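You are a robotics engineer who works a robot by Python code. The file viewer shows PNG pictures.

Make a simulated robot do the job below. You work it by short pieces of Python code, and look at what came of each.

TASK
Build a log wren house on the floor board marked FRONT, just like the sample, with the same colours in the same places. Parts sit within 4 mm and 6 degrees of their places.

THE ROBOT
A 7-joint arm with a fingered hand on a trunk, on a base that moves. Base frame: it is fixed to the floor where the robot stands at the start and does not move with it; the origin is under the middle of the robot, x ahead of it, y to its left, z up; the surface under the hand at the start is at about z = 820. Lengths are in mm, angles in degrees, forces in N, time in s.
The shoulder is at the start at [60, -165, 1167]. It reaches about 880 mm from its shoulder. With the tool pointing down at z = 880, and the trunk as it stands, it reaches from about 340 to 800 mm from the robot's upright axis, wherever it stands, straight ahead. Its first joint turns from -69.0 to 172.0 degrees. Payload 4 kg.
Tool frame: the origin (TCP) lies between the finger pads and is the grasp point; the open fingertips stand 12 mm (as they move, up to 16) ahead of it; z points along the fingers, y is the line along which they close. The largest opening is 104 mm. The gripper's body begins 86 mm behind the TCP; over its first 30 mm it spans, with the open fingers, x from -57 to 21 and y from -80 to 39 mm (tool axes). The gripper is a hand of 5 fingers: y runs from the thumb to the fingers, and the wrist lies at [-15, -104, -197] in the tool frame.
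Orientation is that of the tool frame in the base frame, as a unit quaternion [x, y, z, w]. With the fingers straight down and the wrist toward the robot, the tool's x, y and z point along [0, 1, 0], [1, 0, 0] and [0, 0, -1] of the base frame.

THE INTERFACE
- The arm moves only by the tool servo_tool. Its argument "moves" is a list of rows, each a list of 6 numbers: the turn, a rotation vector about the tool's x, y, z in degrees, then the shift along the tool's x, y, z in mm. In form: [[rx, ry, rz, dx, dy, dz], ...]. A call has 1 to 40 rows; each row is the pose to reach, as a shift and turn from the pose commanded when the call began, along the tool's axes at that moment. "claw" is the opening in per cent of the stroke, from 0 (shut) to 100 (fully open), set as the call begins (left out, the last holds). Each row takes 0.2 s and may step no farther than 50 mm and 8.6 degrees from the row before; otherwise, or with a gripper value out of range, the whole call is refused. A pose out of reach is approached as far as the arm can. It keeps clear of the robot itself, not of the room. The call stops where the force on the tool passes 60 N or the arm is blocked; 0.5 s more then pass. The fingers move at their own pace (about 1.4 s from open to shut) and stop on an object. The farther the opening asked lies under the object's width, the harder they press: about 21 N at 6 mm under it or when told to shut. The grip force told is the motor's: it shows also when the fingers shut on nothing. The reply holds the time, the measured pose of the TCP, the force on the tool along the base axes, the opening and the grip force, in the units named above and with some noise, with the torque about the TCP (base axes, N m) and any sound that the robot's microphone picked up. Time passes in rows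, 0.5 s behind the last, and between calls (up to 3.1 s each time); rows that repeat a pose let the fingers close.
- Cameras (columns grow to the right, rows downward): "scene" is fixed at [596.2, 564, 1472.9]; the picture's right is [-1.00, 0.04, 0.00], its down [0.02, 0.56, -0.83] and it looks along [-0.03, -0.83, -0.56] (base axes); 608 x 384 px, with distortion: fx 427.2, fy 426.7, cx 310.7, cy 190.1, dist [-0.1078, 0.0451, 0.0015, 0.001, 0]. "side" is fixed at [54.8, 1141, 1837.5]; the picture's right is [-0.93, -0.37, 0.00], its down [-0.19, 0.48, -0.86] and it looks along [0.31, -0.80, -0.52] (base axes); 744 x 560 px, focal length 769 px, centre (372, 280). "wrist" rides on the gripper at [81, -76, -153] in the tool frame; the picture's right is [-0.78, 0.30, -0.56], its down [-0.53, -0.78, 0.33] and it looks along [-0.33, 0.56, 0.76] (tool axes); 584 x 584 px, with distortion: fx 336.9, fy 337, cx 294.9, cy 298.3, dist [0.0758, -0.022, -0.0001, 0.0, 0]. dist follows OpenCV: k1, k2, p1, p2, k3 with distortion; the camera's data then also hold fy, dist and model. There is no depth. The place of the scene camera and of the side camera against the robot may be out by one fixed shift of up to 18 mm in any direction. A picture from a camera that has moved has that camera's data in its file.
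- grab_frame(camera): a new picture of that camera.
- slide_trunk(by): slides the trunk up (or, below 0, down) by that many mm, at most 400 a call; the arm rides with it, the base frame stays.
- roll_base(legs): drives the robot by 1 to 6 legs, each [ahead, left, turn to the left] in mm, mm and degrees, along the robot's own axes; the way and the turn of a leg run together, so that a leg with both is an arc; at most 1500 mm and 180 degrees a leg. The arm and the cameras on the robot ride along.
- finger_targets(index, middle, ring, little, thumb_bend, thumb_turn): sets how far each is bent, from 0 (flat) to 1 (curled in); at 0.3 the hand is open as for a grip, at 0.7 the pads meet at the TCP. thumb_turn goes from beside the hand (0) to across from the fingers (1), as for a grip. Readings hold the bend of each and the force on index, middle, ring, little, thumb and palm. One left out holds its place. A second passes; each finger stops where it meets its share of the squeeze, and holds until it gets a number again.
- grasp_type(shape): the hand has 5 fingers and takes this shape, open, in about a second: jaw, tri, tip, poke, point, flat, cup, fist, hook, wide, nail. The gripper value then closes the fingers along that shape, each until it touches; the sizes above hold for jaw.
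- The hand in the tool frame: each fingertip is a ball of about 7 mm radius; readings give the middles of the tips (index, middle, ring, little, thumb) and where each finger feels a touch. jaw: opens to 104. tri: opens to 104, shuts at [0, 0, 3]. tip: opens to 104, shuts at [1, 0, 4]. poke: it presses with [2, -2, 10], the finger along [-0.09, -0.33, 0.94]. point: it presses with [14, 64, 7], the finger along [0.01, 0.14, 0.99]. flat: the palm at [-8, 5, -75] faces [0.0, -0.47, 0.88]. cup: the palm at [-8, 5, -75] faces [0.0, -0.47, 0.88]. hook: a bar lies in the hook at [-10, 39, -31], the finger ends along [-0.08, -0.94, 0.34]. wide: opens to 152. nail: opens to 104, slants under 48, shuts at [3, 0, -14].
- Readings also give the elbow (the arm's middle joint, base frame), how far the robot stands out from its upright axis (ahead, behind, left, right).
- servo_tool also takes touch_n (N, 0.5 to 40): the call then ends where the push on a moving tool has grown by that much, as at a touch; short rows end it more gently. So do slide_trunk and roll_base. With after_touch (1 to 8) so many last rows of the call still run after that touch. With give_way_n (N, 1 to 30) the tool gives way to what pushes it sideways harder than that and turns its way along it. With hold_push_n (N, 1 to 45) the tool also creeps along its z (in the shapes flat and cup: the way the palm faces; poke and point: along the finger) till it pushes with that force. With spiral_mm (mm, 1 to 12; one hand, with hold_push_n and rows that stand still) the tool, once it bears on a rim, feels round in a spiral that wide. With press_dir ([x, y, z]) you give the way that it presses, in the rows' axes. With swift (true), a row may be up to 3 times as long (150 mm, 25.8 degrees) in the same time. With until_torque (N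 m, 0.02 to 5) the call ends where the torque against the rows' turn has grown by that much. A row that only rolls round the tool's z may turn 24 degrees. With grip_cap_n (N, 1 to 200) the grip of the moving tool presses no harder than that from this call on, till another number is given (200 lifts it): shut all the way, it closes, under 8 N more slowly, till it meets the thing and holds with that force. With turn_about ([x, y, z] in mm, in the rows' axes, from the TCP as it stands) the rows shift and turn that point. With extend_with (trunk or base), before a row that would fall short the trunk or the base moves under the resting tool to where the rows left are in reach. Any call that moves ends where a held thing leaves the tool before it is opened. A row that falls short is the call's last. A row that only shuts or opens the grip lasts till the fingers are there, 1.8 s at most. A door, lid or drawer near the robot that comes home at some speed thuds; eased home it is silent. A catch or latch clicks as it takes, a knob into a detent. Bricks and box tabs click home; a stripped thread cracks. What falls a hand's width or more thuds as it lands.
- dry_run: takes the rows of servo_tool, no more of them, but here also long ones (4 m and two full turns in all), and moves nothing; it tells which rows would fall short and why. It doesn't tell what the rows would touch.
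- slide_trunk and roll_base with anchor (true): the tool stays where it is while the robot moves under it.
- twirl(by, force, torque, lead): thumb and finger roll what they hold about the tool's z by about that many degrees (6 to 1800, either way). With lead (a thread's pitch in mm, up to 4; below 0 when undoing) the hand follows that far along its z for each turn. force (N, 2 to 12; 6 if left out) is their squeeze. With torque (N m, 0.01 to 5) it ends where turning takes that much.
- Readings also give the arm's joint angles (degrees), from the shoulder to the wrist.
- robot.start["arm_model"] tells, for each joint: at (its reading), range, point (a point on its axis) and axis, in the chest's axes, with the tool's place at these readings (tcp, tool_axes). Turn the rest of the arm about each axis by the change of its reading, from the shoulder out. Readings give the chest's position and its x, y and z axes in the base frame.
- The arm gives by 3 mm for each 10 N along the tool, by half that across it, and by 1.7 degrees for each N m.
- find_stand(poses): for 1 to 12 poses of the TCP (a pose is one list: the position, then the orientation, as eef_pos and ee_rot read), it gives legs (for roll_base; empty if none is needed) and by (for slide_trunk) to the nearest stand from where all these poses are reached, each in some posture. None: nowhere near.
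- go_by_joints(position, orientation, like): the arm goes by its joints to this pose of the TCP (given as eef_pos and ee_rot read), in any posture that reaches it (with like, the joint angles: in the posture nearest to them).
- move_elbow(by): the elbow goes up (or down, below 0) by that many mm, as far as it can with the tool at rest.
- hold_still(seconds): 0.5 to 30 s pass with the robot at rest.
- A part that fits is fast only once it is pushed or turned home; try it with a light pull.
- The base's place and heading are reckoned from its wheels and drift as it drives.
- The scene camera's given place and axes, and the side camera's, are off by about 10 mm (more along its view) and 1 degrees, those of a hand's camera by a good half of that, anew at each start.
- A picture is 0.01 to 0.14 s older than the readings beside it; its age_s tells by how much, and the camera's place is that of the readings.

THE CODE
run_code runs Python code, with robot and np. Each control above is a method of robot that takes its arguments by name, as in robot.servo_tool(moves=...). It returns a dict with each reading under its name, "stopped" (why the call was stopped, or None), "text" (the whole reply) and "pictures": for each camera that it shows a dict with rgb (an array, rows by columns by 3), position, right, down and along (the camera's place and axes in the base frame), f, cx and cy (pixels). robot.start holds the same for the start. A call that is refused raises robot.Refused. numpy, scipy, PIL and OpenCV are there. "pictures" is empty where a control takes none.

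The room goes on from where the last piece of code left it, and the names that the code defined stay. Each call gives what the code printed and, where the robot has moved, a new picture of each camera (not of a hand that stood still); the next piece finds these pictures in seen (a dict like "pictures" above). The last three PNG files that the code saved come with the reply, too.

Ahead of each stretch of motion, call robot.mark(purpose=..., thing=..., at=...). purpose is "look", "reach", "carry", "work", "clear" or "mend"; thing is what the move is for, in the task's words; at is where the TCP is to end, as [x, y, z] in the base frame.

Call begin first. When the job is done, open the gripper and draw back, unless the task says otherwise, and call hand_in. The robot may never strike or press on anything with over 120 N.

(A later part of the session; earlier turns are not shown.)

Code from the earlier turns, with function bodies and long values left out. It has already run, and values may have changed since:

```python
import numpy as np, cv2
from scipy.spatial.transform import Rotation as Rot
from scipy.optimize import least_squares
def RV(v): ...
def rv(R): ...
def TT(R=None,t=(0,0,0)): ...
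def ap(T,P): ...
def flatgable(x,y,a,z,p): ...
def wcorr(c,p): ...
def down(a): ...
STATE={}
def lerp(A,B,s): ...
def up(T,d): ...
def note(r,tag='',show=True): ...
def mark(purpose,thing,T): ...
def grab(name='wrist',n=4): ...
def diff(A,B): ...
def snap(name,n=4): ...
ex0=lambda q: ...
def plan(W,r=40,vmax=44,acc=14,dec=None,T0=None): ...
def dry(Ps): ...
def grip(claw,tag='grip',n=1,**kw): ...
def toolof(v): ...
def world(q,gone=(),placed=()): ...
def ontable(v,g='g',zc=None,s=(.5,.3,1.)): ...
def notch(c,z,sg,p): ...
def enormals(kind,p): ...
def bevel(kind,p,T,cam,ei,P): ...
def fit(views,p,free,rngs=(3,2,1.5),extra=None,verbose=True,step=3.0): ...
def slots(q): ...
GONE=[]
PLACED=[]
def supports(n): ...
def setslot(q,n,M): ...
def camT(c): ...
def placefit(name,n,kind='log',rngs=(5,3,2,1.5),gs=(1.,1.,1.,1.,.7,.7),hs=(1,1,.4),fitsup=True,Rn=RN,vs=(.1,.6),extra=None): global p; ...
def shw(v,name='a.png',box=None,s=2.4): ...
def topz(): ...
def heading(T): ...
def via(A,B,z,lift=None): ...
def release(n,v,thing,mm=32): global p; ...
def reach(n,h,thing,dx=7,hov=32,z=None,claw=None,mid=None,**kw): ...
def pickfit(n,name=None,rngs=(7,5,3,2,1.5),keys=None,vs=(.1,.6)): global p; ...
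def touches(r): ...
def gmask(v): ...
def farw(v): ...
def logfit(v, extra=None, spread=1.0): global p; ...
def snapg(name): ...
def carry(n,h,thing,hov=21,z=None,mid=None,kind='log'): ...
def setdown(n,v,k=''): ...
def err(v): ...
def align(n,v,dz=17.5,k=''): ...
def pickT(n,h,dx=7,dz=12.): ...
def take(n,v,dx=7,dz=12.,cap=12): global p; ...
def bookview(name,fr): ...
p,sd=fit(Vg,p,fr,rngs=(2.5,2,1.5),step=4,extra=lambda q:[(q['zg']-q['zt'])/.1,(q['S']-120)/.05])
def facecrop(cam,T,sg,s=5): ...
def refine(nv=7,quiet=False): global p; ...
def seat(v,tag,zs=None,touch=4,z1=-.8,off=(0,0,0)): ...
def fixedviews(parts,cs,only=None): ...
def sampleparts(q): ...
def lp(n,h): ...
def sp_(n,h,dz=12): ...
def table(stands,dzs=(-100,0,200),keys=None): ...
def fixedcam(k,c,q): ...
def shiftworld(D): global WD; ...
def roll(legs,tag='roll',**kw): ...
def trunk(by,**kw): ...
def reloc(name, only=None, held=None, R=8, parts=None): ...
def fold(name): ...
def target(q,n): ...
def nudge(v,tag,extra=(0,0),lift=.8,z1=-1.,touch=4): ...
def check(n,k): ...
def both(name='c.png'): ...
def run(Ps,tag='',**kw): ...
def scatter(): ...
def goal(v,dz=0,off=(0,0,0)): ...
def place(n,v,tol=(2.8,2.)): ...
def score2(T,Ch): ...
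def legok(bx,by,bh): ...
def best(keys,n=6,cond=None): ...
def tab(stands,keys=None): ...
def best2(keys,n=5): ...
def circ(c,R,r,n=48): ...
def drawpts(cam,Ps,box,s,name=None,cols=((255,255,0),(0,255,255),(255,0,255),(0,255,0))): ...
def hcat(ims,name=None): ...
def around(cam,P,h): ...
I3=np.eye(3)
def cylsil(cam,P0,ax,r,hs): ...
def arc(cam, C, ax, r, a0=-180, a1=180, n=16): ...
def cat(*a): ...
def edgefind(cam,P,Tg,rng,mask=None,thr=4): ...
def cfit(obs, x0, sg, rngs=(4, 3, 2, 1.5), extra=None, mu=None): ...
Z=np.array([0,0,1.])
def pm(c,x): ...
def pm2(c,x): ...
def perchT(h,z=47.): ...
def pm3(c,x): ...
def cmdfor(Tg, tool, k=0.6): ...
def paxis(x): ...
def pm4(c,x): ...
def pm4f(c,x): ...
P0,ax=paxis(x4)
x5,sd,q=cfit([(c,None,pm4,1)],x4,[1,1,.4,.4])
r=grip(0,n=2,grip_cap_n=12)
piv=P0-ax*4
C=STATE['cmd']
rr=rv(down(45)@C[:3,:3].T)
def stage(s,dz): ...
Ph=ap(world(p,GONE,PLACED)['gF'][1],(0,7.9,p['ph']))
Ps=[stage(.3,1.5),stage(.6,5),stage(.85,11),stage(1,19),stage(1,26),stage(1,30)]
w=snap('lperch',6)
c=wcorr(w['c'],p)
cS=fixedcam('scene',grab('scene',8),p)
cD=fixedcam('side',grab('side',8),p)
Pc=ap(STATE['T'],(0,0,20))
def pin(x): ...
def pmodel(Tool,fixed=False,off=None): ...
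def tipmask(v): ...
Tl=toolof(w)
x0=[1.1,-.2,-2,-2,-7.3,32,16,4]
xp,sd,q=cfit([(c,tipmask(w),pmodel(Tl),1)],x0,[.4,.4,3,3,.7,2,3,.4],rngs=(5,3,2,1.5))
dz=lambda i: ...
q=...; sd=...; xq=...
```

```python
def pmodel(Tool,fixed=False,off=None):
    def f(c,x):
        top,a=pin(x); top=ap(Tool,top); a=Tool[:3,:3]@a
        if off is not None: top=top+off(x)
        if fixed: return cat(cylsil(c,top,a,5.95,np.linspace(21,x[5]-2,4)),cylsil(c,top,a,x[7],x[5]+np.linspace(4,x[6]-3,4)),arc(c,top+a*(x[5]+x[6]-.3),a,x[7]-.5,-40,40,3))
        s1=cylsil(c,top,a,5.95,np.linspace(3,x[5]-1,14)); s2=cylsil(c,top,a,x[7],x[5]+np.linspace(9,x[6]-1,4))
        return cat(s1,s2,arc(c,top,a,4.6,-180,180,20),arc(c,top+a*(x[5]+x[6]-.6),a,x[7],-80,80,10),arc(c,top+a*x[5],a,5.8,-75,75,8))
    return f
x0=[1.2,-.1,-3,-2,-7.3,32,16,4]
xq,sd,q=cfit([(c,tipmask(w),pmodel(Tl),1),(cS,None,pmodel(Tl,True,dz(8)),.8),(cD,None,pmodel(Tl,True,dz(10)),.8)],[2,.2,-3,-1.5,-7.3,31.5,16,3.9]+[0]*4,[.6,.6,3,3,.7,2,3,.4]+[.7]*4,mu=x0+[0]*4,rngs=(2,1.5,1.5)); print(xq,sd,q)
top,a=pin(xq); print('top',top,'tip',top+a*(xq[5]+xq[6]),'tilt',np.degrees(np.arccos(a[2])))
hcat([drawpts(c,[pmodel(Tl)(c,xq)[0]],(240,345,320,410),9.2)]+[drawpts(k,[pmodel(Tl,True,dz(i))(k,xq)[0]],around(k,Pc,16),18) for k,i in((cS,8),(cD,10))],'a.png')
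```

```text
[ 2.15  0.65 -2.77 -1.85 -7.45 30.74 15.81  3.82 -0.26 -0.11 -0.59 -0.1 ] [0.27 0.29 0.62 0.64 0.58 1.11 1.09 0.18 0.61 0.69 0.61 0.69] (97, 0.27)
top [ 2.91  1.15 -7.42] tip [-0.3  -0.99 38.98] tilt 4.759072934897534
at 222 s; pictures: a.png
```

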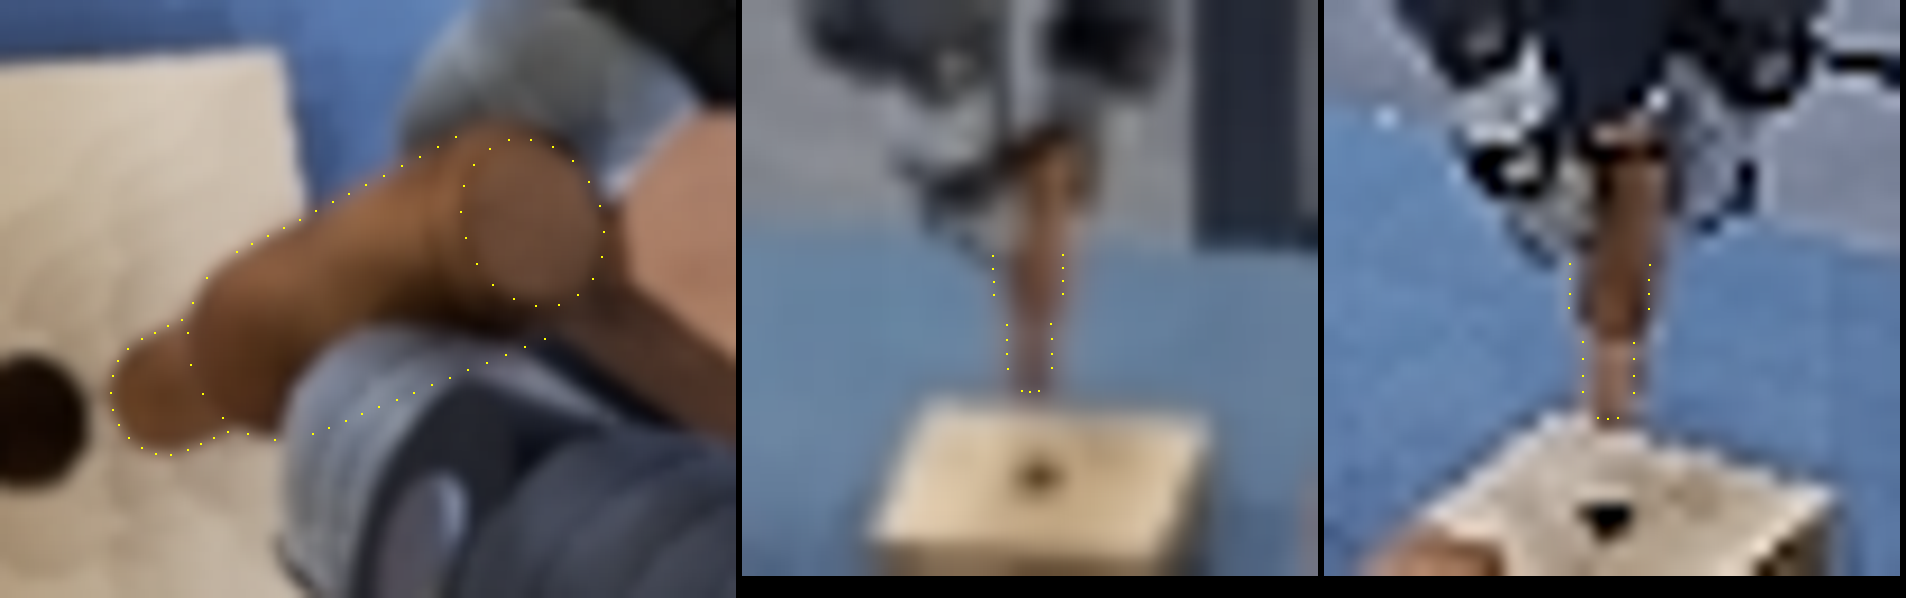

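```python
def perchgoal(xq,dz,h=45,Ph=None):
    Ph=ap(world(p,GONE,PLACED)['gF'][1],(0,7.9,p['ph'])) if Ph is None else Ph
    top,a=pin(xq); tip=top+a*(xq[5]+xq[6]); R=down(h); R=Rot.align_vectors([-Z],[R@a])[0].as_matrix()@R
    return TT(R,Ph+[0,0,dz]-R@tip)
Th=perchgoal(xq,9); C=STATE['cmd']
Ps=plan([up(lerp(C,Th,.15),12),up(Th,22),Th],r=[30,25],dec=8); d=dry(Ps); print(len(Ps),d[:30],[P[:3,3].round().tolist() for P in Ps])
if d.startswith('every row'):
    run(Ps,'hover hole'); v=pickfit('gF','hhole'); shw(v,'a.png',(100,200,450,560),3.2)
```

```text
11 every row is in reach
fingerti [[606.0, -620.0, 901.0], [615.0, -603.0, 905.0], [630.0, -573.0, 909.0], [648.0, -538.0, 908.0], [667.0, -503.0, 908.0], [685.0, -467.0, 908.0], [700.0, -438.0, 907.0], [712.0, -415.0, 907.0], [720.0, -400.0, 900.0], [722.0, -396.0, 889.0], [722.0, -396.0, 885.0]]
[hover hole] t=224.6 pos=[723.9, -395.5, 885.5] F=[-0.9, -0.3, -0.3] gap=9.9 grip=12.5 ff=[10.2, 0.0, 0.0, 0.1, 10.4, 0.0] q=[79, 65, -90, 82, 115, -48, -40] stop=None
     ['touch: [[1.8, 5.0, 2.9], -, -, -, [2.0, -6.3, 1.7]]', "joints allow a turn about the tool's z of: [210.0, -100.0]"]
     meas-cmd [1.75 0.58 0.45] [-0.16  0.05  0.19]
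 fit hhole: med 0.13; gF moved by [ 0.31 -0.31  0.01] inliers 296 / 331 house [ 490.15 -320.09  -11.23] view [-0.01  0.06  0.02 -0.36 -0.05  0.17]
at 225 s; pictures: scene, wrist, side, a.png
```

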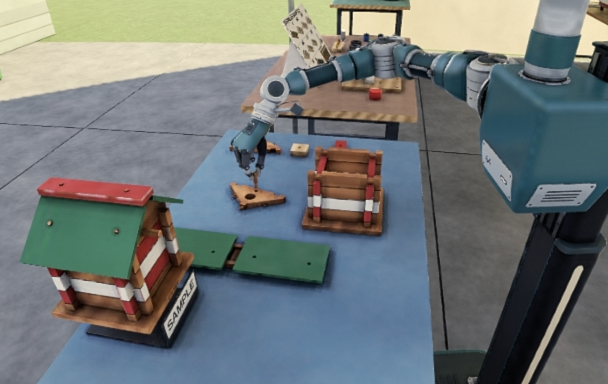

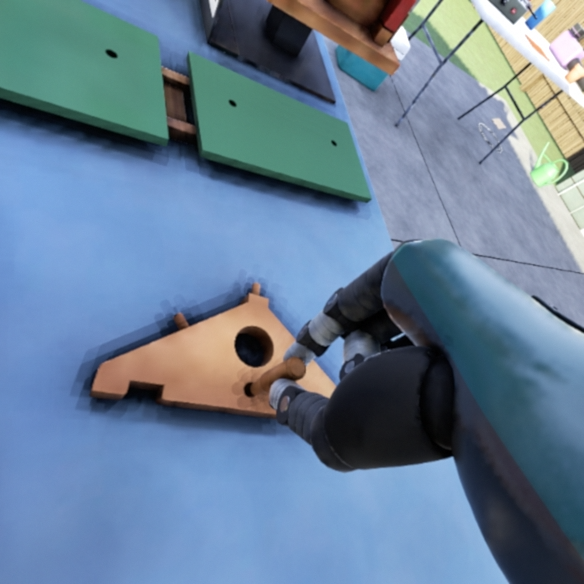

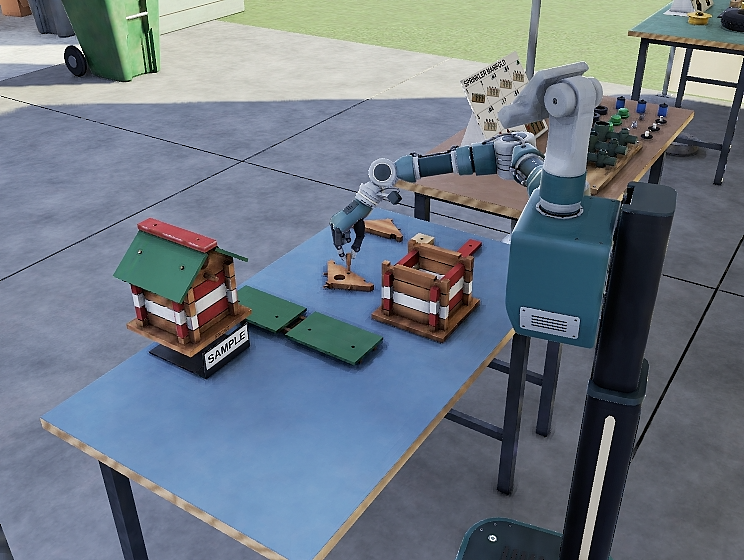

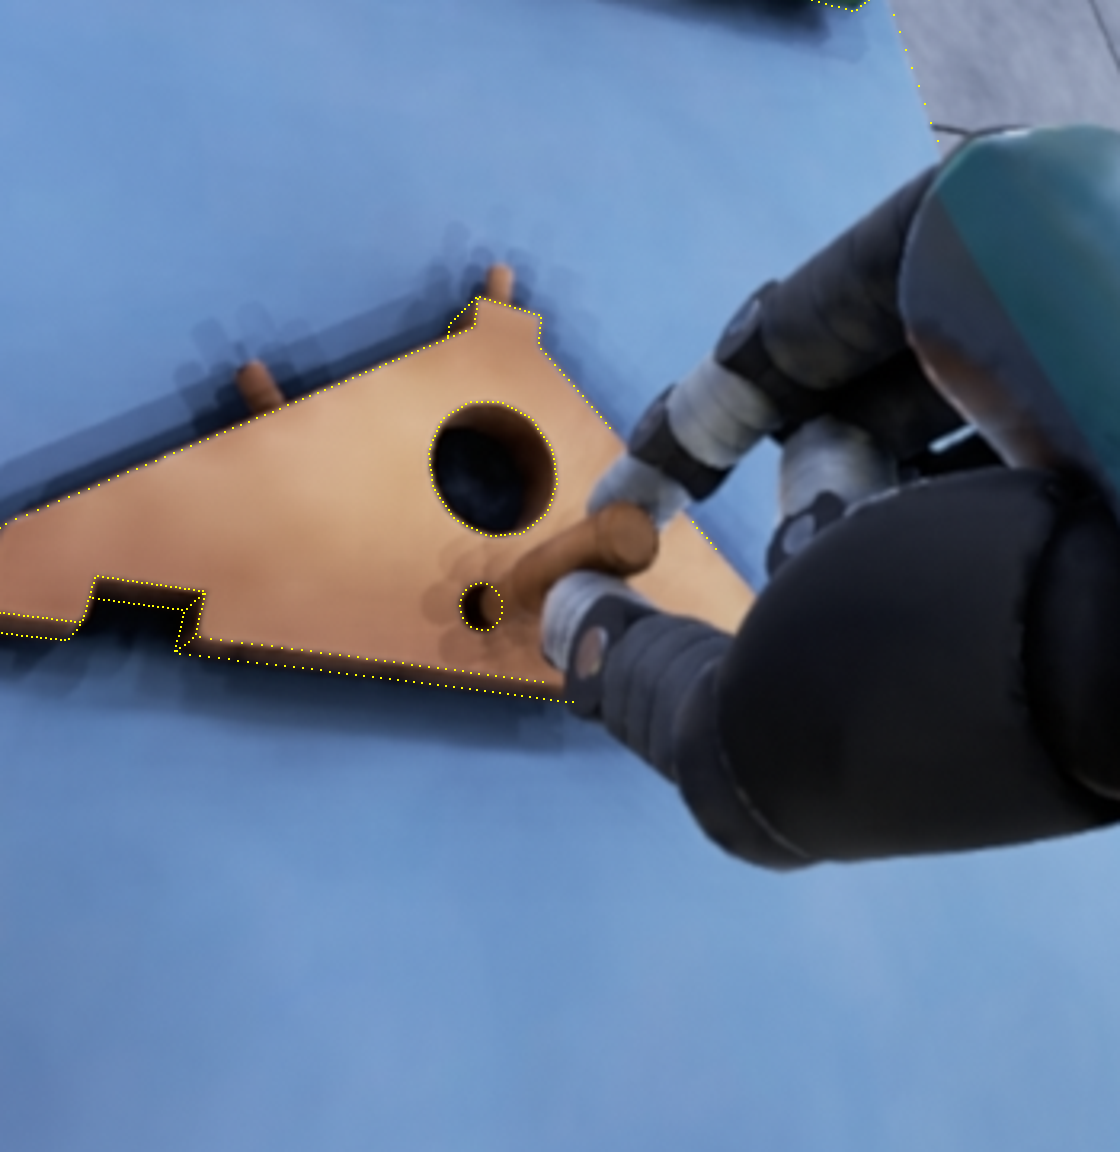

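```python
def perchfit(v,xq,sg=(.3,.3,1,1,.3,.05,.05,.05),name='a.png'):
    c=v['cam']; Tl=v['tool']
    x,sd,q=cfit([(c,tipmask(v),pmodel(Tl),1)],xq[:8],sg,rngs=(2.5,2,1.5)); top,a=pin(x); tip=ap(Tl,top+a*(x[5]+x[6])); aw=Tl[:3,:3]@a
    Ph=ap(world(p,GONE,PLACED)['gF'][1],(0,7.9,p['ph']))
    hm=lambda c,y:arc(c,np.array([y[0],y[1],Ph[2]]),Z,y[2],-100,100,16)
    y,s2,q2=cfit([(c,None,hm,1)],[Ph[0],Ph[1],4.5],[.3,.3,.2],rngs=(2,1.5)); Pf=np.array([y[0],y[1],Ph[2]])
    print(' perch',x,q,'hole',y-[Ph[0],Ph[1],0],q2); print(' tip - hole',tip-Pf,'axis',np.degrees(aw[:2]))
    drawpts(c,[pmodel(Tl)(c,x)[0],hm(c,y)[0]],(235,345,320,410),11,name)
    return x,Pf
xq2,Pf=perchfit(v,xq)
cS=fixedcam('scene',grab('scene',8),p); cD=fixedcam('side',grab('side',8),p); Pc=ap(STATE['T'],(0,0,30))
hcat([drawpts(k,[pmodel(v['tool'],True)(k,xq2)[0],circ(Pf,I3,4.5,16)],around(k,Pc,18),18) for k in(cS,cD)],'b.png')
```

```text
perch [ 2.37  0.96 -2.01 -3.09 -7.56 30.74 15.82  3.83] (58, 0.27) hole [ 0.01 -0.14  4.5 ] (16, 0.12)
 tip - hole [-1.75 -0.82 10.25] axis [-2.09 -0.51]
at 225 s; pictures: a.png, b.png
```

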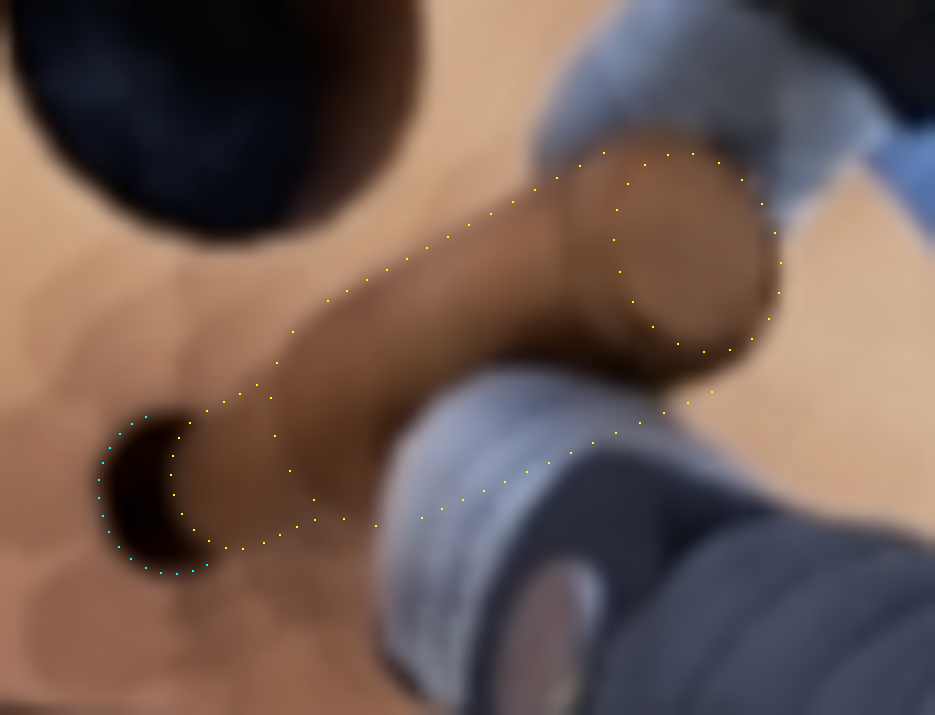

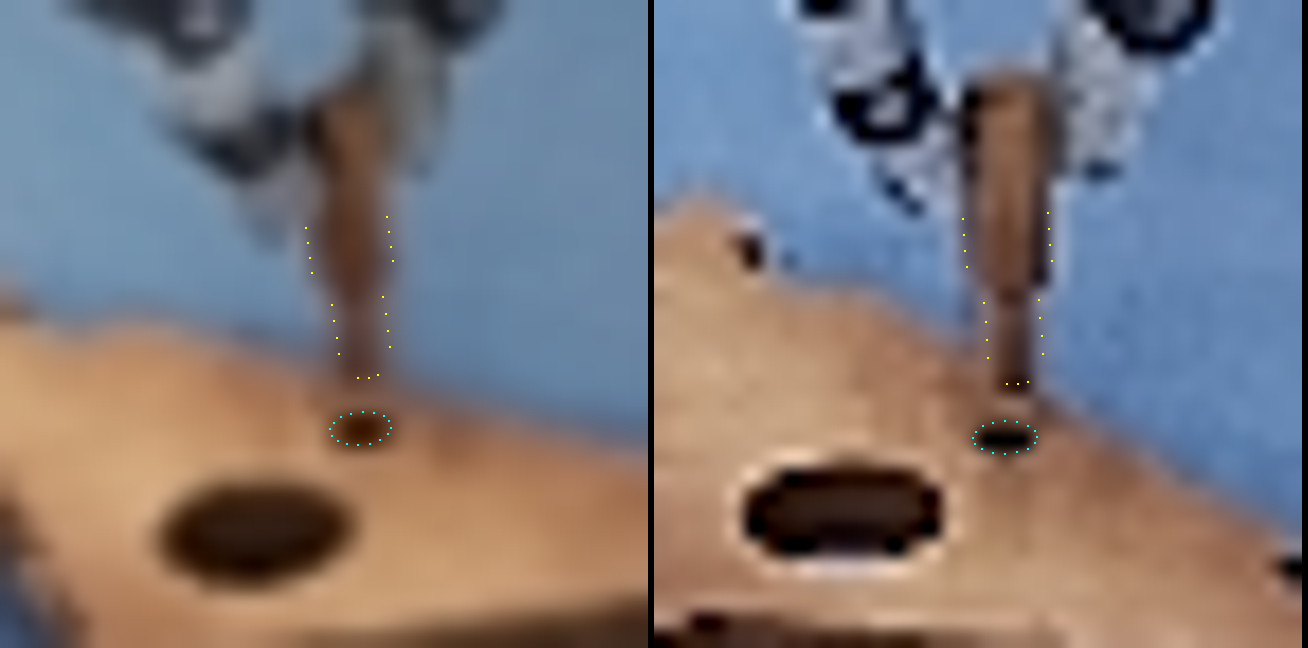

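```python
G=cmdfor(perchgoal(xq2,2.8,45,Pf),v['tool'],.7)
run([up(G,3.5),G],'align perch'); v=pickfit('gF','ahole'); xq3,Pf=perchfit(v,xq2)
```

```text
[align perch] t=225.5 pos=[723.7, -394.9, 876.6] F=[-0.1, 0.2, -0.1] gap=9.9 grip=12.4 ff=[10.2, 0.0, 0.0, 0.0, 10.5, 0.1] q=[78, 66, -90, 83, 115, -44, -41] stop=None
     ['touch: [[2.5, 5.5, 3.0], -, -, -, [2.6, -5.6, 2.2]]', "joints allow a turn about the tool's z of: [200.0, -130.0]"]
     meas-cmd [ 0.69  0.53 -1.18] [-0.15  0.09 -0.12]
 fit ahole: med 0.13; gF moved by [ 0.14 -0.    0.03] inliers 275 / 317 house [ 490.15 -320.09  -11.23] view [ 0.02 -0.01  0.   -0.72 -0.33  0.19]
 perch [ 2.48  1.09 -1.85 -3.43 -7.59 30.74 15.82  3.83] (56, 0.38) hole [ 0.02 -0.12  4.53] (16, 0.06)
 tip - hole [0.42 0.55 2.68] axis [-0.6 -0.2]
at 226 s; pictures: scene, wrist, side, a.png
```

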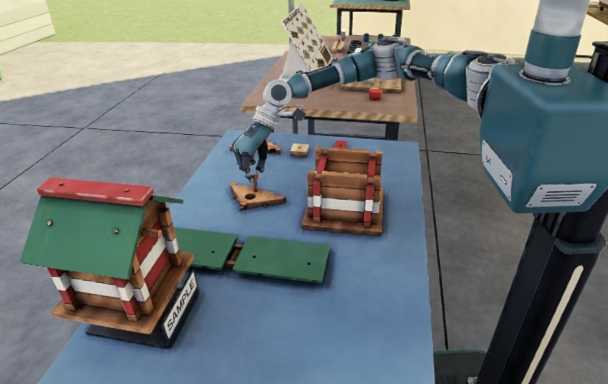

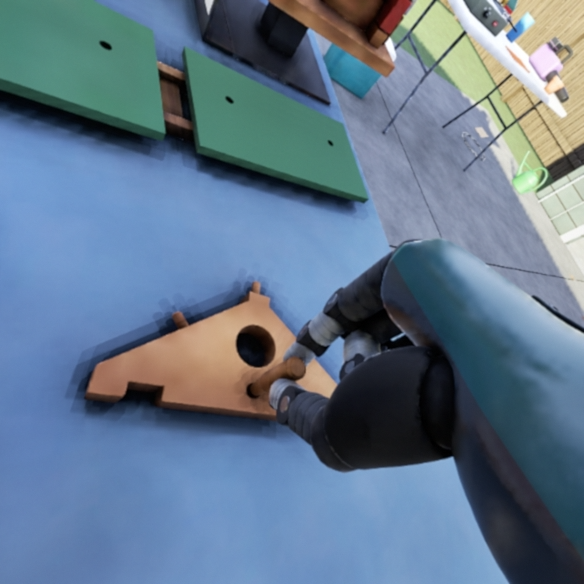

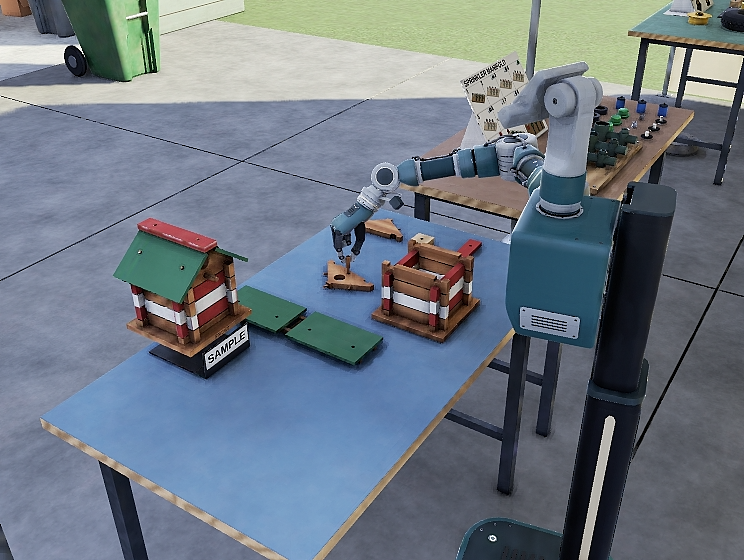

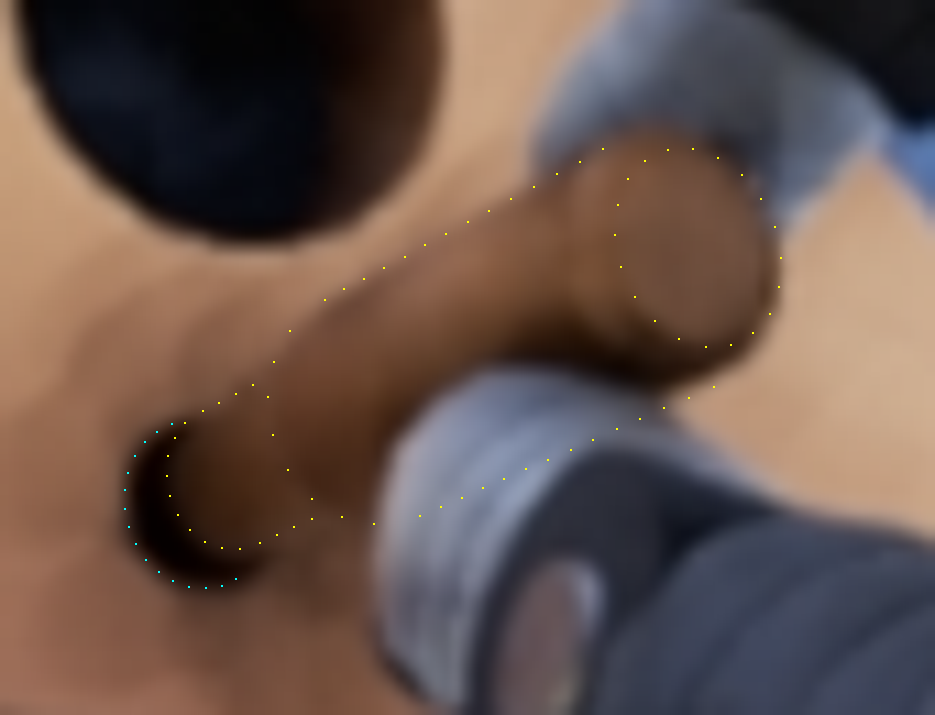

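```python
G=cmdfor(perchgoal(xq3,0,45,Pf),v['tool'],.9)
r=run([up(G,z) for z in(2,.7,-.8,-2.5,-5,-8,-11,-13.5,-15.5,-17)],'insert perch',touch_n=5)
v=pickfit('gF','ihole'); xq4,_=perchfit(v,xq3); print(r['text'])
```

```text
[insert perch] t=228.3 pos=[723.2, -395.9, 861.4] F=[-0.4, -0.1, 1.9] gap=8.6 grip=12.2 ff=[9.7, 0.0, 0.0, 0.0, 10.1, 0.0] q=[75, 65, -89, 82, 115, -43, -43] stop=stopped in row 10: the force on the tool changed by as much as was asked; the commanded pose now lies on the row's line, as far along as the tool got
     ['touch: [[2.8, 4.9, 2.9], -, -, -, [2.0, -7.1, 3.5]]', "joints allow a turn about the tool's z of: [20.0, -130.0]", "stopped in row 10: the force on the tool changed by as much as was asked; the commanded pose now lies on the row's line, as far along as the tool got"]
 fit ihole: med 0.13; gF moved by [-0.28  0.09 -0.11] inliers 254 / 292 house [ 490.15 -320.09  -11.23] view [-0.06 -0.01 -0.04 -0.18 -0.83 -0.58]
 perch [ 2.82  1.07 -1.66 -2.99 -7.42 30.74 15.82  3.83] (47, 0.55) hole [-0.14  0.14  4.59] (10, 0.66)
 tip - hole [  0.75   0.07 -14.  ] axis [0.21 0.52]
clock: 228.3
eef_pos: [723.2, -395.9, 861.4]
ee_rot: [0.384, 0.922, 0.048, -0.004]
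ft_force: [-0.4, -0.1, 1.9]
moment: [0.04, 0.0, 0.01]
finger_gap: 8.6
finger_force: 12.2
shape: tip
bend: [0.68, 1.0, 1.0, 1.0, 0.67, 1.0]
finger forces: [9.7, 0.0, 0.0, 0.0, 10.1, 0.0]
fingertips: [[2.2, 8.6, 4.1], [-8.3, -2.1, -59.7], [-24.7, -3.9, -66.3], [-37.1, -4.7, -70.6], [0.9, -11.2, 2.7]]
touch: [[2.8, 4.9, 2.9], -, -, -, [2.0, -7.1, 3.5]]
joint angles: [75.1, 65.4, -89.4, 82.1, 115.4, -42.6, -43.0]
elbow: [351.5, -568.0, 1128.4]
joints allow a turn about the tool's z of: [20.0, -130.0]
trunk travel left (down, up): [-664.0, 246.0]
robot x, y, heading: [138.0, -98.3, -0.0]
stands out: [646.0, 240.0, 240.0, 531.0]
chest position: [139.9, -104.4, 1169.8]
chest axes: [[1.0, -0.0026, -0.0022], [0.0026, 1.0, 0.0036], [0.0022, -0.0037, 1.0]]
stopped in row 10: the force on the tool changed by as much as was asked; the commanded pose now lies on the row's line, as far along as the tool got
at 228 s; pictures: scene, wrist, side, a.png
```

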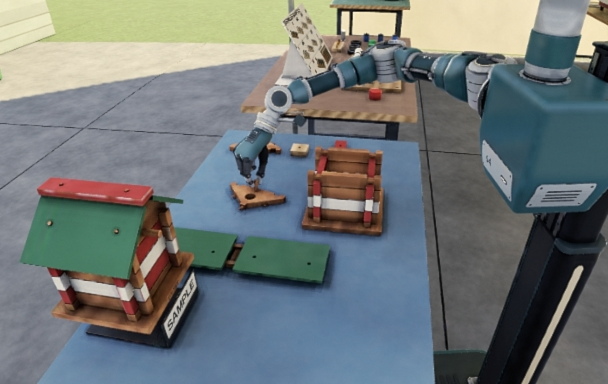

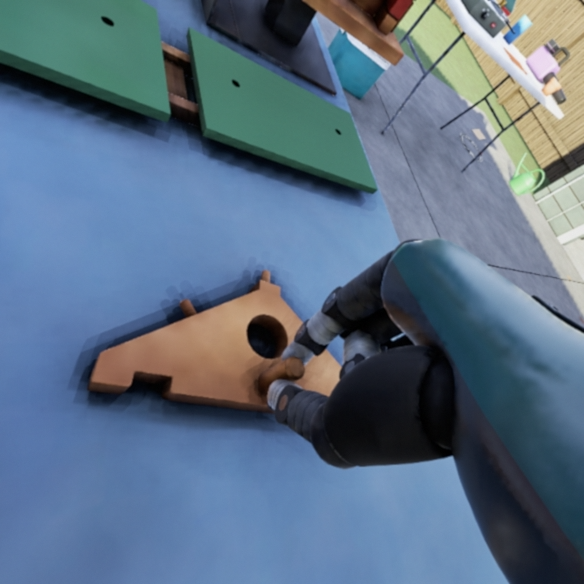

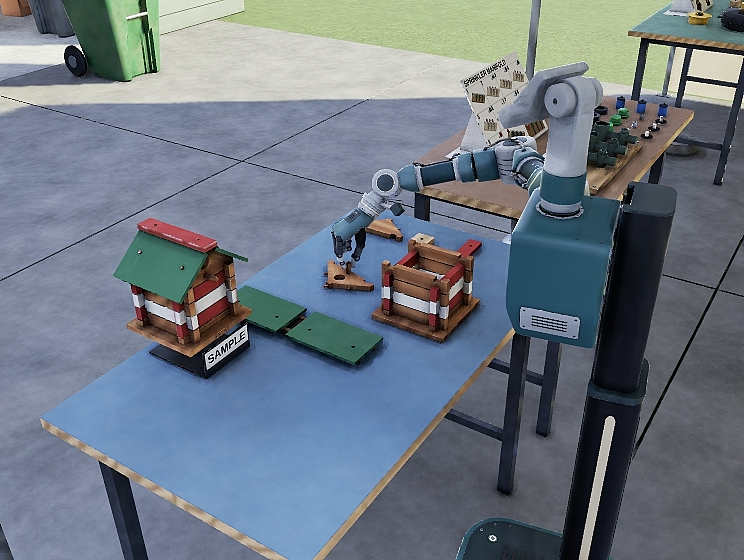

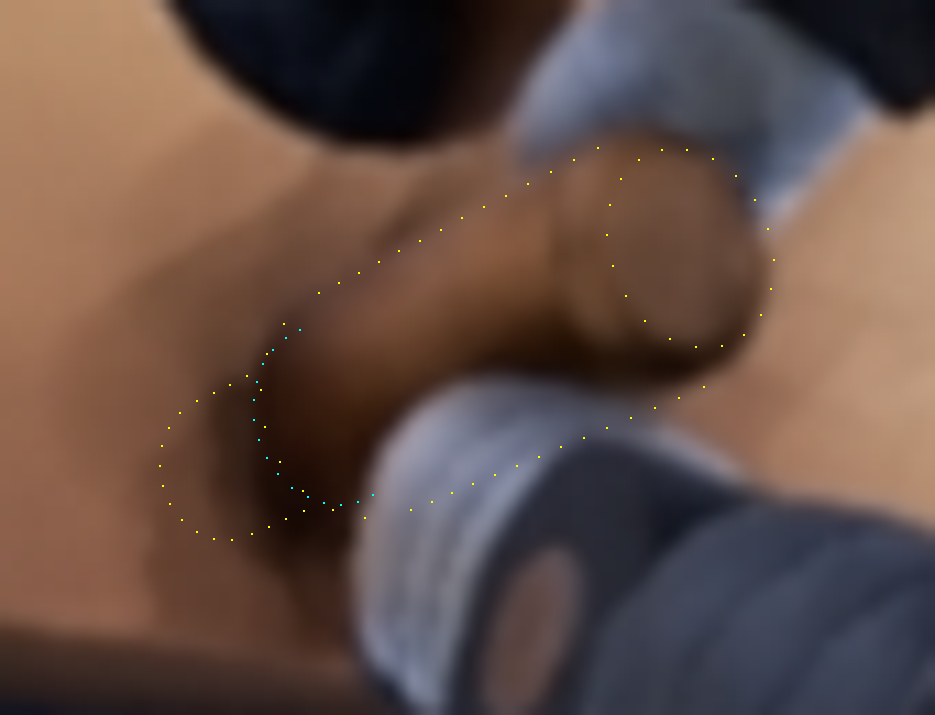

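```python
C=STATE['cmd'].copy(); print(diff(C,STATE['T'])); mark('work','perch',up(C,-2))
r=run([up(C,-z) for z in np.arange(1,10.1,1.)],'press perch',touch_n=14,grip_cap_n=18)
v=pickfit('gF','phole'); xq5,_=perchfit(v,xq4,sg=(.5,.5,1,1,1.5,.05,.05,.05)); print(r['fingertips'])
cS=fixedcam('scene',grab('scene',8),p); cD=fixedcam('side',grab('side',8),p); Pc=Pf+[0,0,15]
hcat([drawpts(k,[circ(Pf+[0,0,31],I3,6,16),circ(Pf,I3,6,16)],around(k,Pc,18),18) for k in(cS,cD)],'b.png')
```

```text
(array([0., 0., 0.]), array([0., 0., 0.]))
[press perch] t=231.0 pos=[722.0, -396.9, 851.2] F=[0.6, -0.3, 0.9] gap=0.0 grip=15.9 ff=[0.0, 0.0, 0.1, 0.1, 0.0, 0.1] q=[74, 65, -89, 82, 116, -42, -45] stop=stopped in row 10: the held thing left the tool; the commanded pose is now the measured one
     ["joints allow a turn about the tool's z of: [20.0, -120.0]", 'stopped in row 10: the held thing left the tool; the commanded pose is now the measured one']
 fit phole: med 0.17; gF moved by [-2.12 -0.54 -2.45] inliers 58 / 130 house [ 490.15 -320.09  -11.23] view [-0.04  0.06  0.09 -1.27 -0.46 -0.55]
 perch [ 2.75  1.16 -2.45 -3.35 -8.   30.74 15.82  3.83] (41, 0.7) hole [ 0.01 -0.04  4.46] (7, 0.72)
 tip - hole [  1.96   0.76 -24.74] axis [ 0.6  -0.44]
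[[1.3, 6.3, 4.1], [-8.0, -4.1, -47.2], [-25.1, -6.6, -55.7], [-35.9, -7.9, -62.2], [-0.5, -5.6, 3.0]]
at 231 s; pictures: scene, wrist, side, a.png, b.png
```

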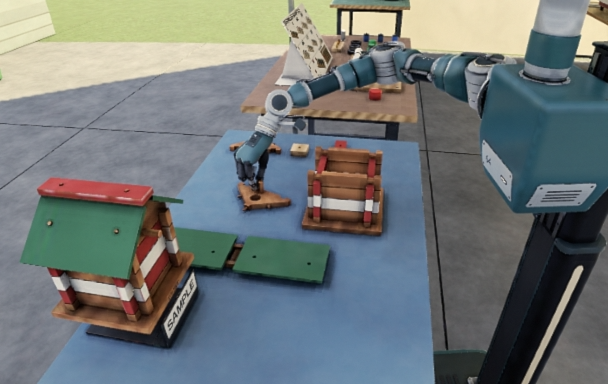

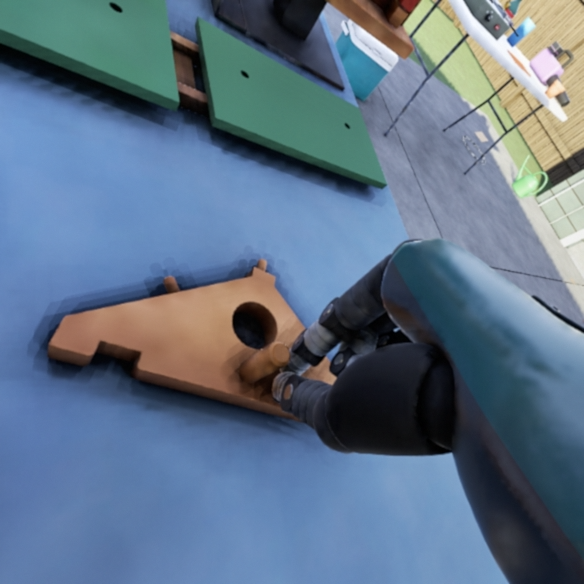

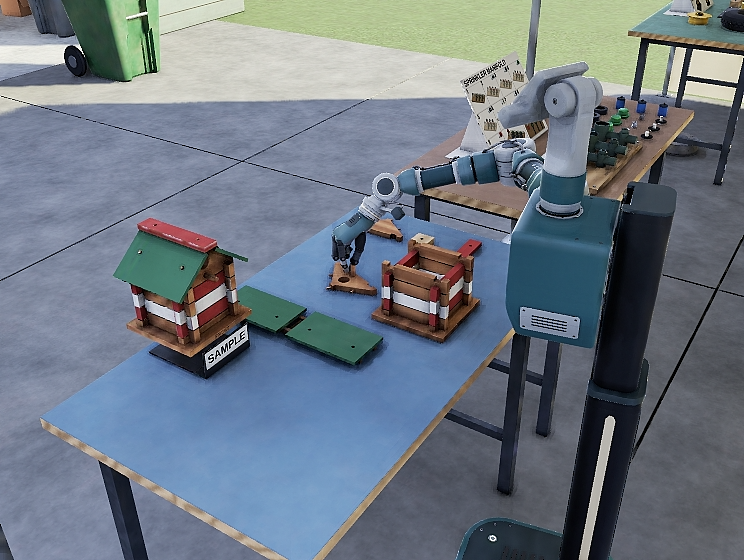

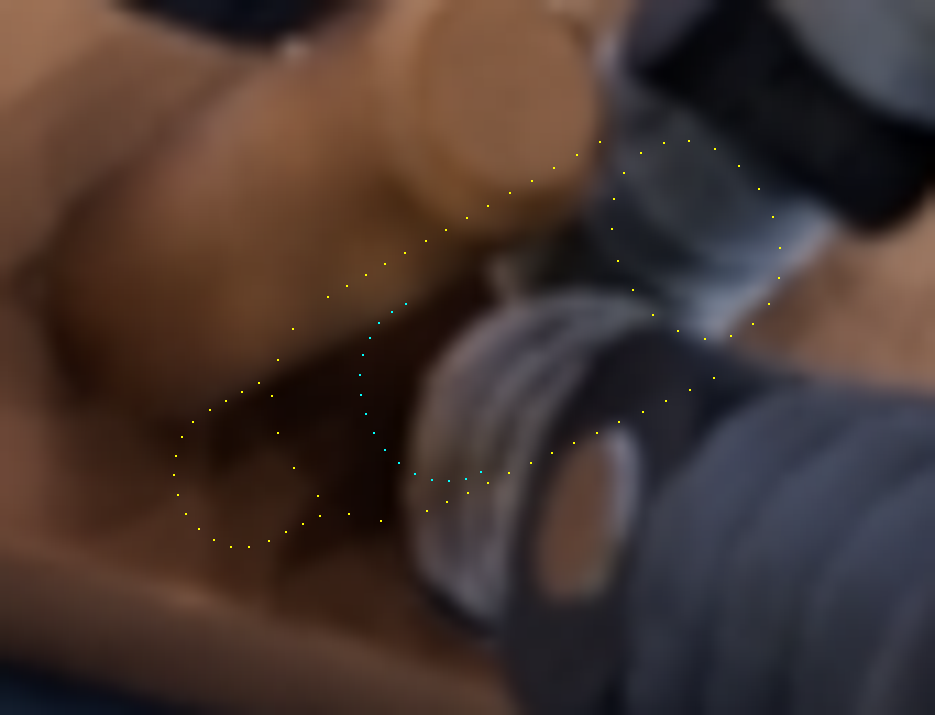

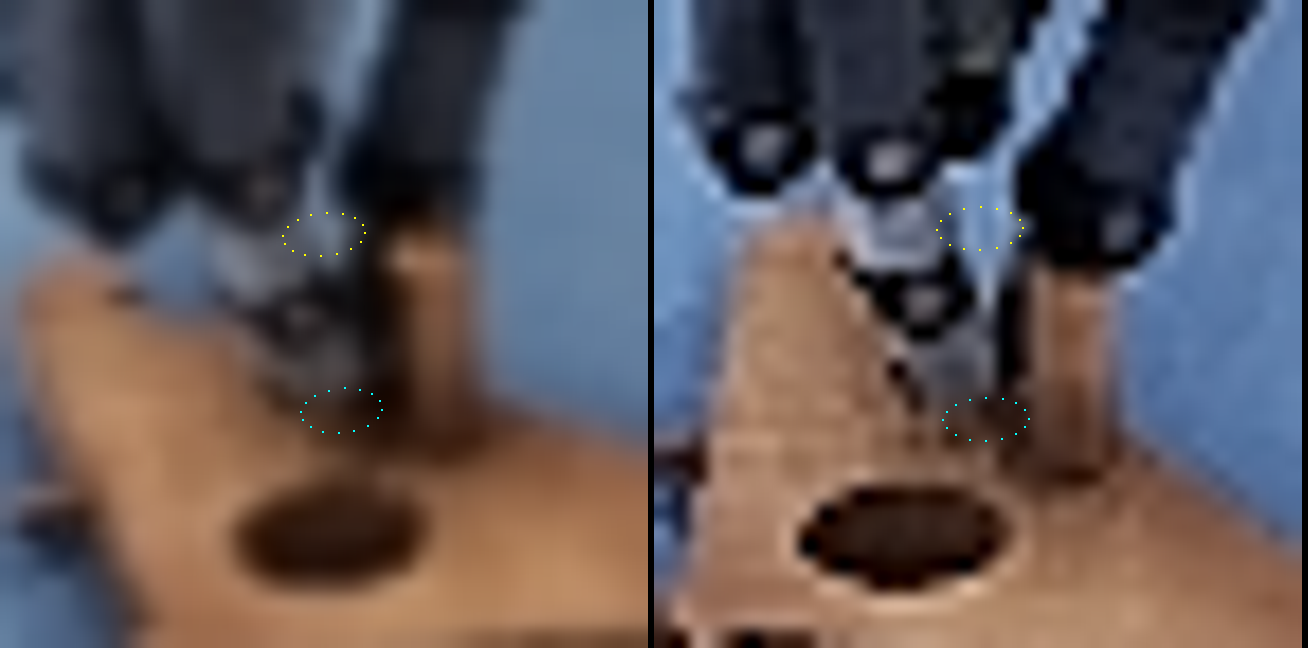

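```python
v=snap('phole2',6); c=wcorr(v['c'],p)
# corners seen in the picture -> first guess
G0=world(p,GONE,PLACED)['gF'][1]
A=np.array([c.hit((254.5,325),837.2),c.hit((261,270),837.2),c.hit((48,343),837.2)]); print(A)
Bm=np.array([(0,7.9,41.5),(0,7.9,80.3),(84,7.9,0)])
def r_(x): return (ap(flatgable(x[0],x[1],x[2],p['zg'],p),Bm)-A)[:,:2].ravel()
S=least_squares(r_,[p['gFx'],p['gFy'],p['gFa']]); print(S.x,S.fun); p['gFx'],p['gFy'],p['gFa']=S.x
v=pickfit('gF','phole2',rngs=(5,3,2,1.5)); shw(v,'a.png',(20,200,400,480),3.4)
Pf=ap(world(p,GONE,PLACED)['gF'][1],(0,7.9,p['ph'])); print(Pf,[round(p['gF'+k],2) for k in 'xya'])
def pm6(c,x):
    P0=np.array([x[0],x[1],Pf[2]]); a=np.array([x[2],x[3],30.]); a/=np.linalg.norm(a); top=P0+a*x[4]
    return cat(cylsil(c,P0,a,5.95,np.linspace(3,x[4]-3,12)),arc(c,top,a,4.6,-180,180,20))
def pm6f(c,x):
    P0=np.array([x[0],x[1],Pf[2]]); a=np.array([x[2],x[3],30.]); a/=np.linalg.norm(a); top=P0+a*x[4]
    return cat(cylsil(c,P0,a,5.95,np.linspace(5,x[4]-3,8)),arc(c,top,a,4.6,-180,180,10))
x6,sd,q=cfit([(v['cam'],None,pm6,1)],[Pf[0],Pf[1],0,0,32],[.4,.4,.7,.7,3],rngs=(3,2,1.5)); print(x6-[Pf[0],Pf[1],0,0,0],sd,q)
hcat([drawpts(v['cam'],[pm6(v['cam'],x6)[0]],around(v['cam'],Pf+[0,0,15],36),9)]+[drawpts(k,[pm6f(k,x6)[0]],around(k,Pf+[0,0,15],16),19) for k in(cS,cD)],'b.png')
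```

```text
[[ 721.91 -361.75  837.2 ]
 [ 741.24 -327.71  837.2 ]
 [ 629.61 -349.68  837.2 ]]
[ 699.11 -395.68   57.18] [-0.31  0.95  1.39 -0.48 -1.09 -0.47]
 fit phole2: med 0.14; gF moved by [-0.98 -1.23 -0.17] inliers 326 / 351 house [ 490.15 -320.09  -11.23] view [-0.09  0.07  0.09 -1.46 -0.66 -0.01]
[ 704.92 -386.44  837.14] [np.float64(698.13), np.float64(-396.9), np.float64(57.01)]
[ 0.04 -0.03  0.17 -0.01 33.86] [0.39 0.23 0.64 0.3  1.02] (38, 0.28)
at 231 s; pictures: a.png, b.png
```

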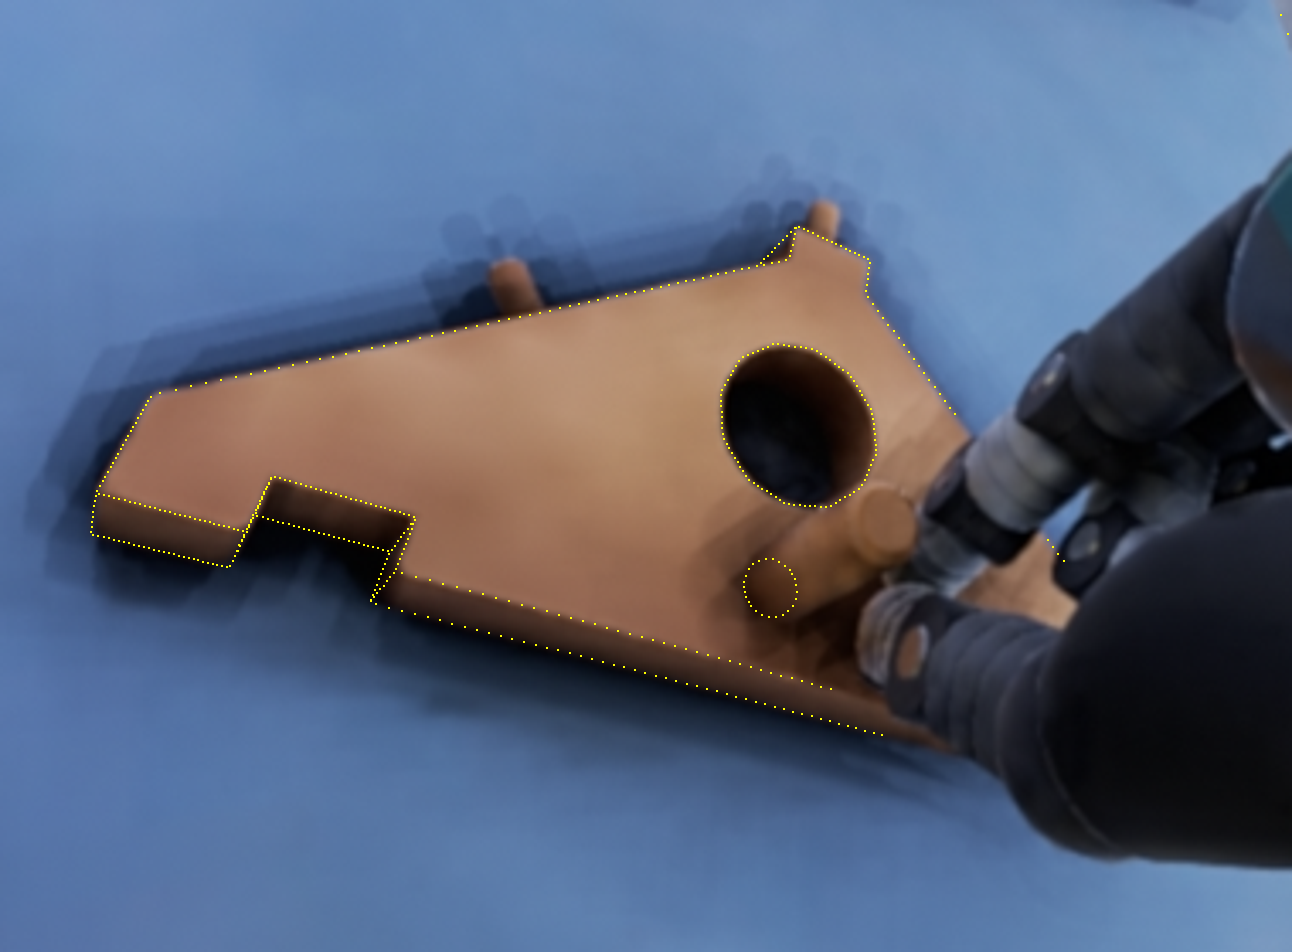

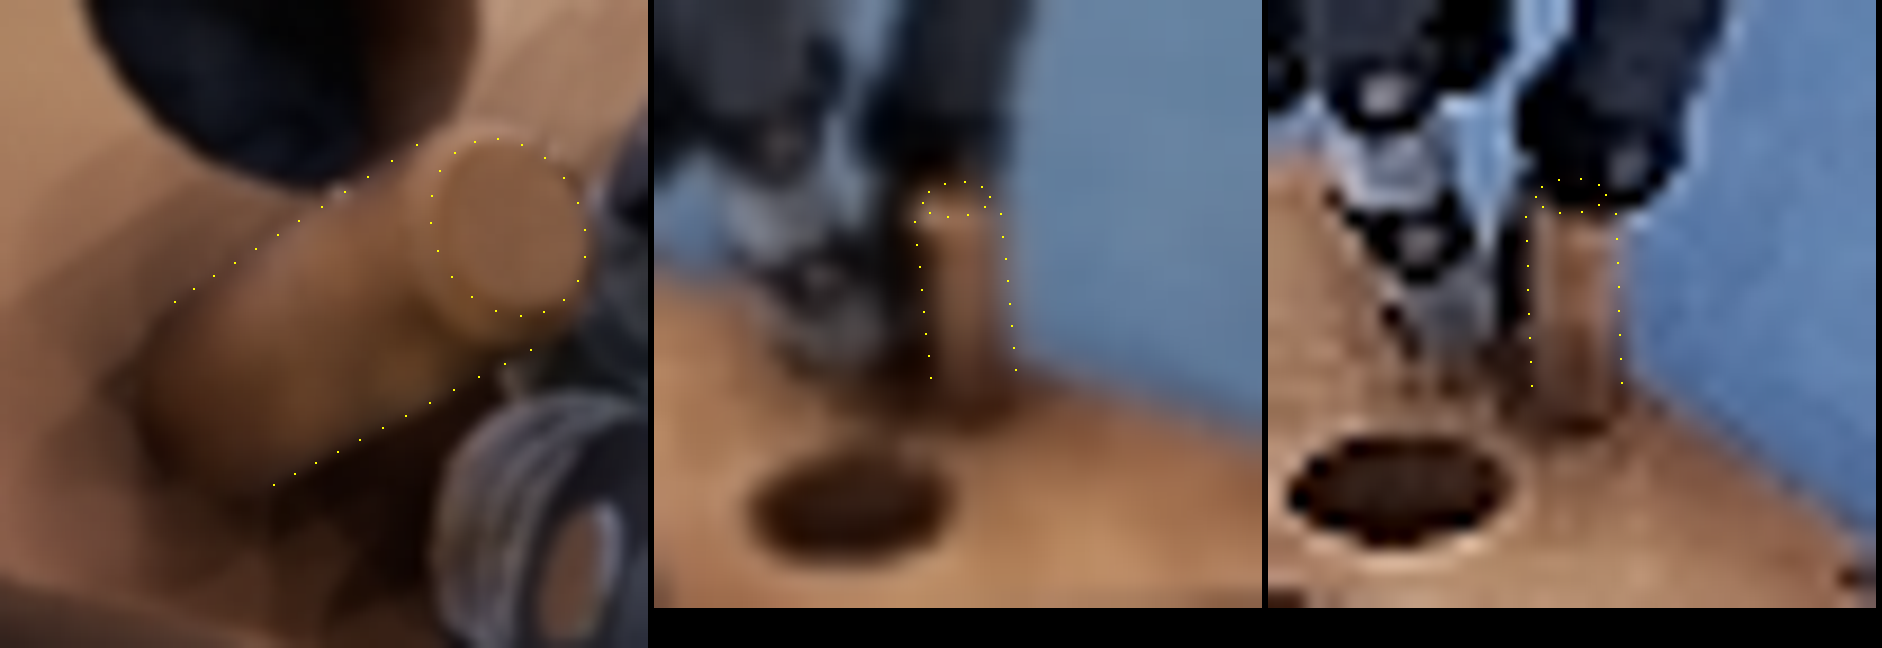

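```python
dF=np.array([-.09,-.33,.94]); dF/=np.linalg.norm(dF)
def pokeT(P,h,d=-Z,ball=(2.6,.3,3.4),r=7.,k=1.):
    # the index presses on P along d; k: how far the finger itself is turned into d
    R=down(h); R=Rot.align_vectors([d],[R@(np.array([0,0,1-k])+k*dF)])[0].as_matrix()@R
    return TT(R,P-d*r-R@np.array(ball))
Th=pokeT(Pf+[0,0,33+16],45); C=STATE['cmd']; mark('work','perch',up(Th,-16))
A=up(C,38); Ps=plan([A@TT(None,(-2,0,0)),Th],r=14,acc=10); print(len(Ps),dry(Ps)[:30],[P[:3,3].round().tolist() for P in Ps])
run(Ps,'over perch')
r=note(robot.grasp_type(shape='poke'),'poke'); print(r['fingertips'],r['bend'])
v=pickfit('gF','pokeh'); shw(v,'a.png',(20,200,420,520),3.2)
```

```text
7 every row is in reach
fingerti [[722.0, -397.0, 856.0], [723.0, -398.0, 870.0], [721.0, -397.0, 890.0], [715.0, -394.0, 893.0], [710.0, -391.0, 894.0], [707.0, -390.0, 896.0], [706.0, -389.0, 896.0]]
[over perch] t=232.7 pos=[706.1, -388.6, 897.1] F=[0.1, 0.2, -0.9] gap=0.0 grip=17.4 ff=[0.0, 0.0, 0.0, 0.0, 0.0, 0.0] q=[66, 73, -80, 88, 134, -37, -58] stop=None
     ["joints allow a turn about the tool's z of: [20.0, -130.0]"]
     meas-cmd [0.1  0.85 1.1 ] [-0.03  0.   -0.01]
[poke] t=234.3 pos=[705.9, -388.7, 896.9] F=[-0.2, -0.1, 0.4] gap=0.0 grip=0.0 ff=[0.0, 0.0, 0.0, 0.1, 0.1, 0.0] q=[66, 73, -80, 88, 134, -37, -58] stop=None
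[[1.6, 1.9, 3.7], [-8.4, -4.3, -42.7], [-25.3, -6.9, -52.1], [-38.4, -8.8, -56.1], [12.7, -0.2, -36.0]] [0.7, 0.9, 0.93, 0.92, 1.0, 0.91]
 fit pokeh: med 0.14; gF moved by [-0.47 -0.13 -0.08] inliers 325 / 352 house [ 490.15 -320.09  -11.23] view [ 0.06 -0.05  0.1  -0.57  0.32  1.09]
at 234 s; pictures: scene, wrist, side, a.png
```

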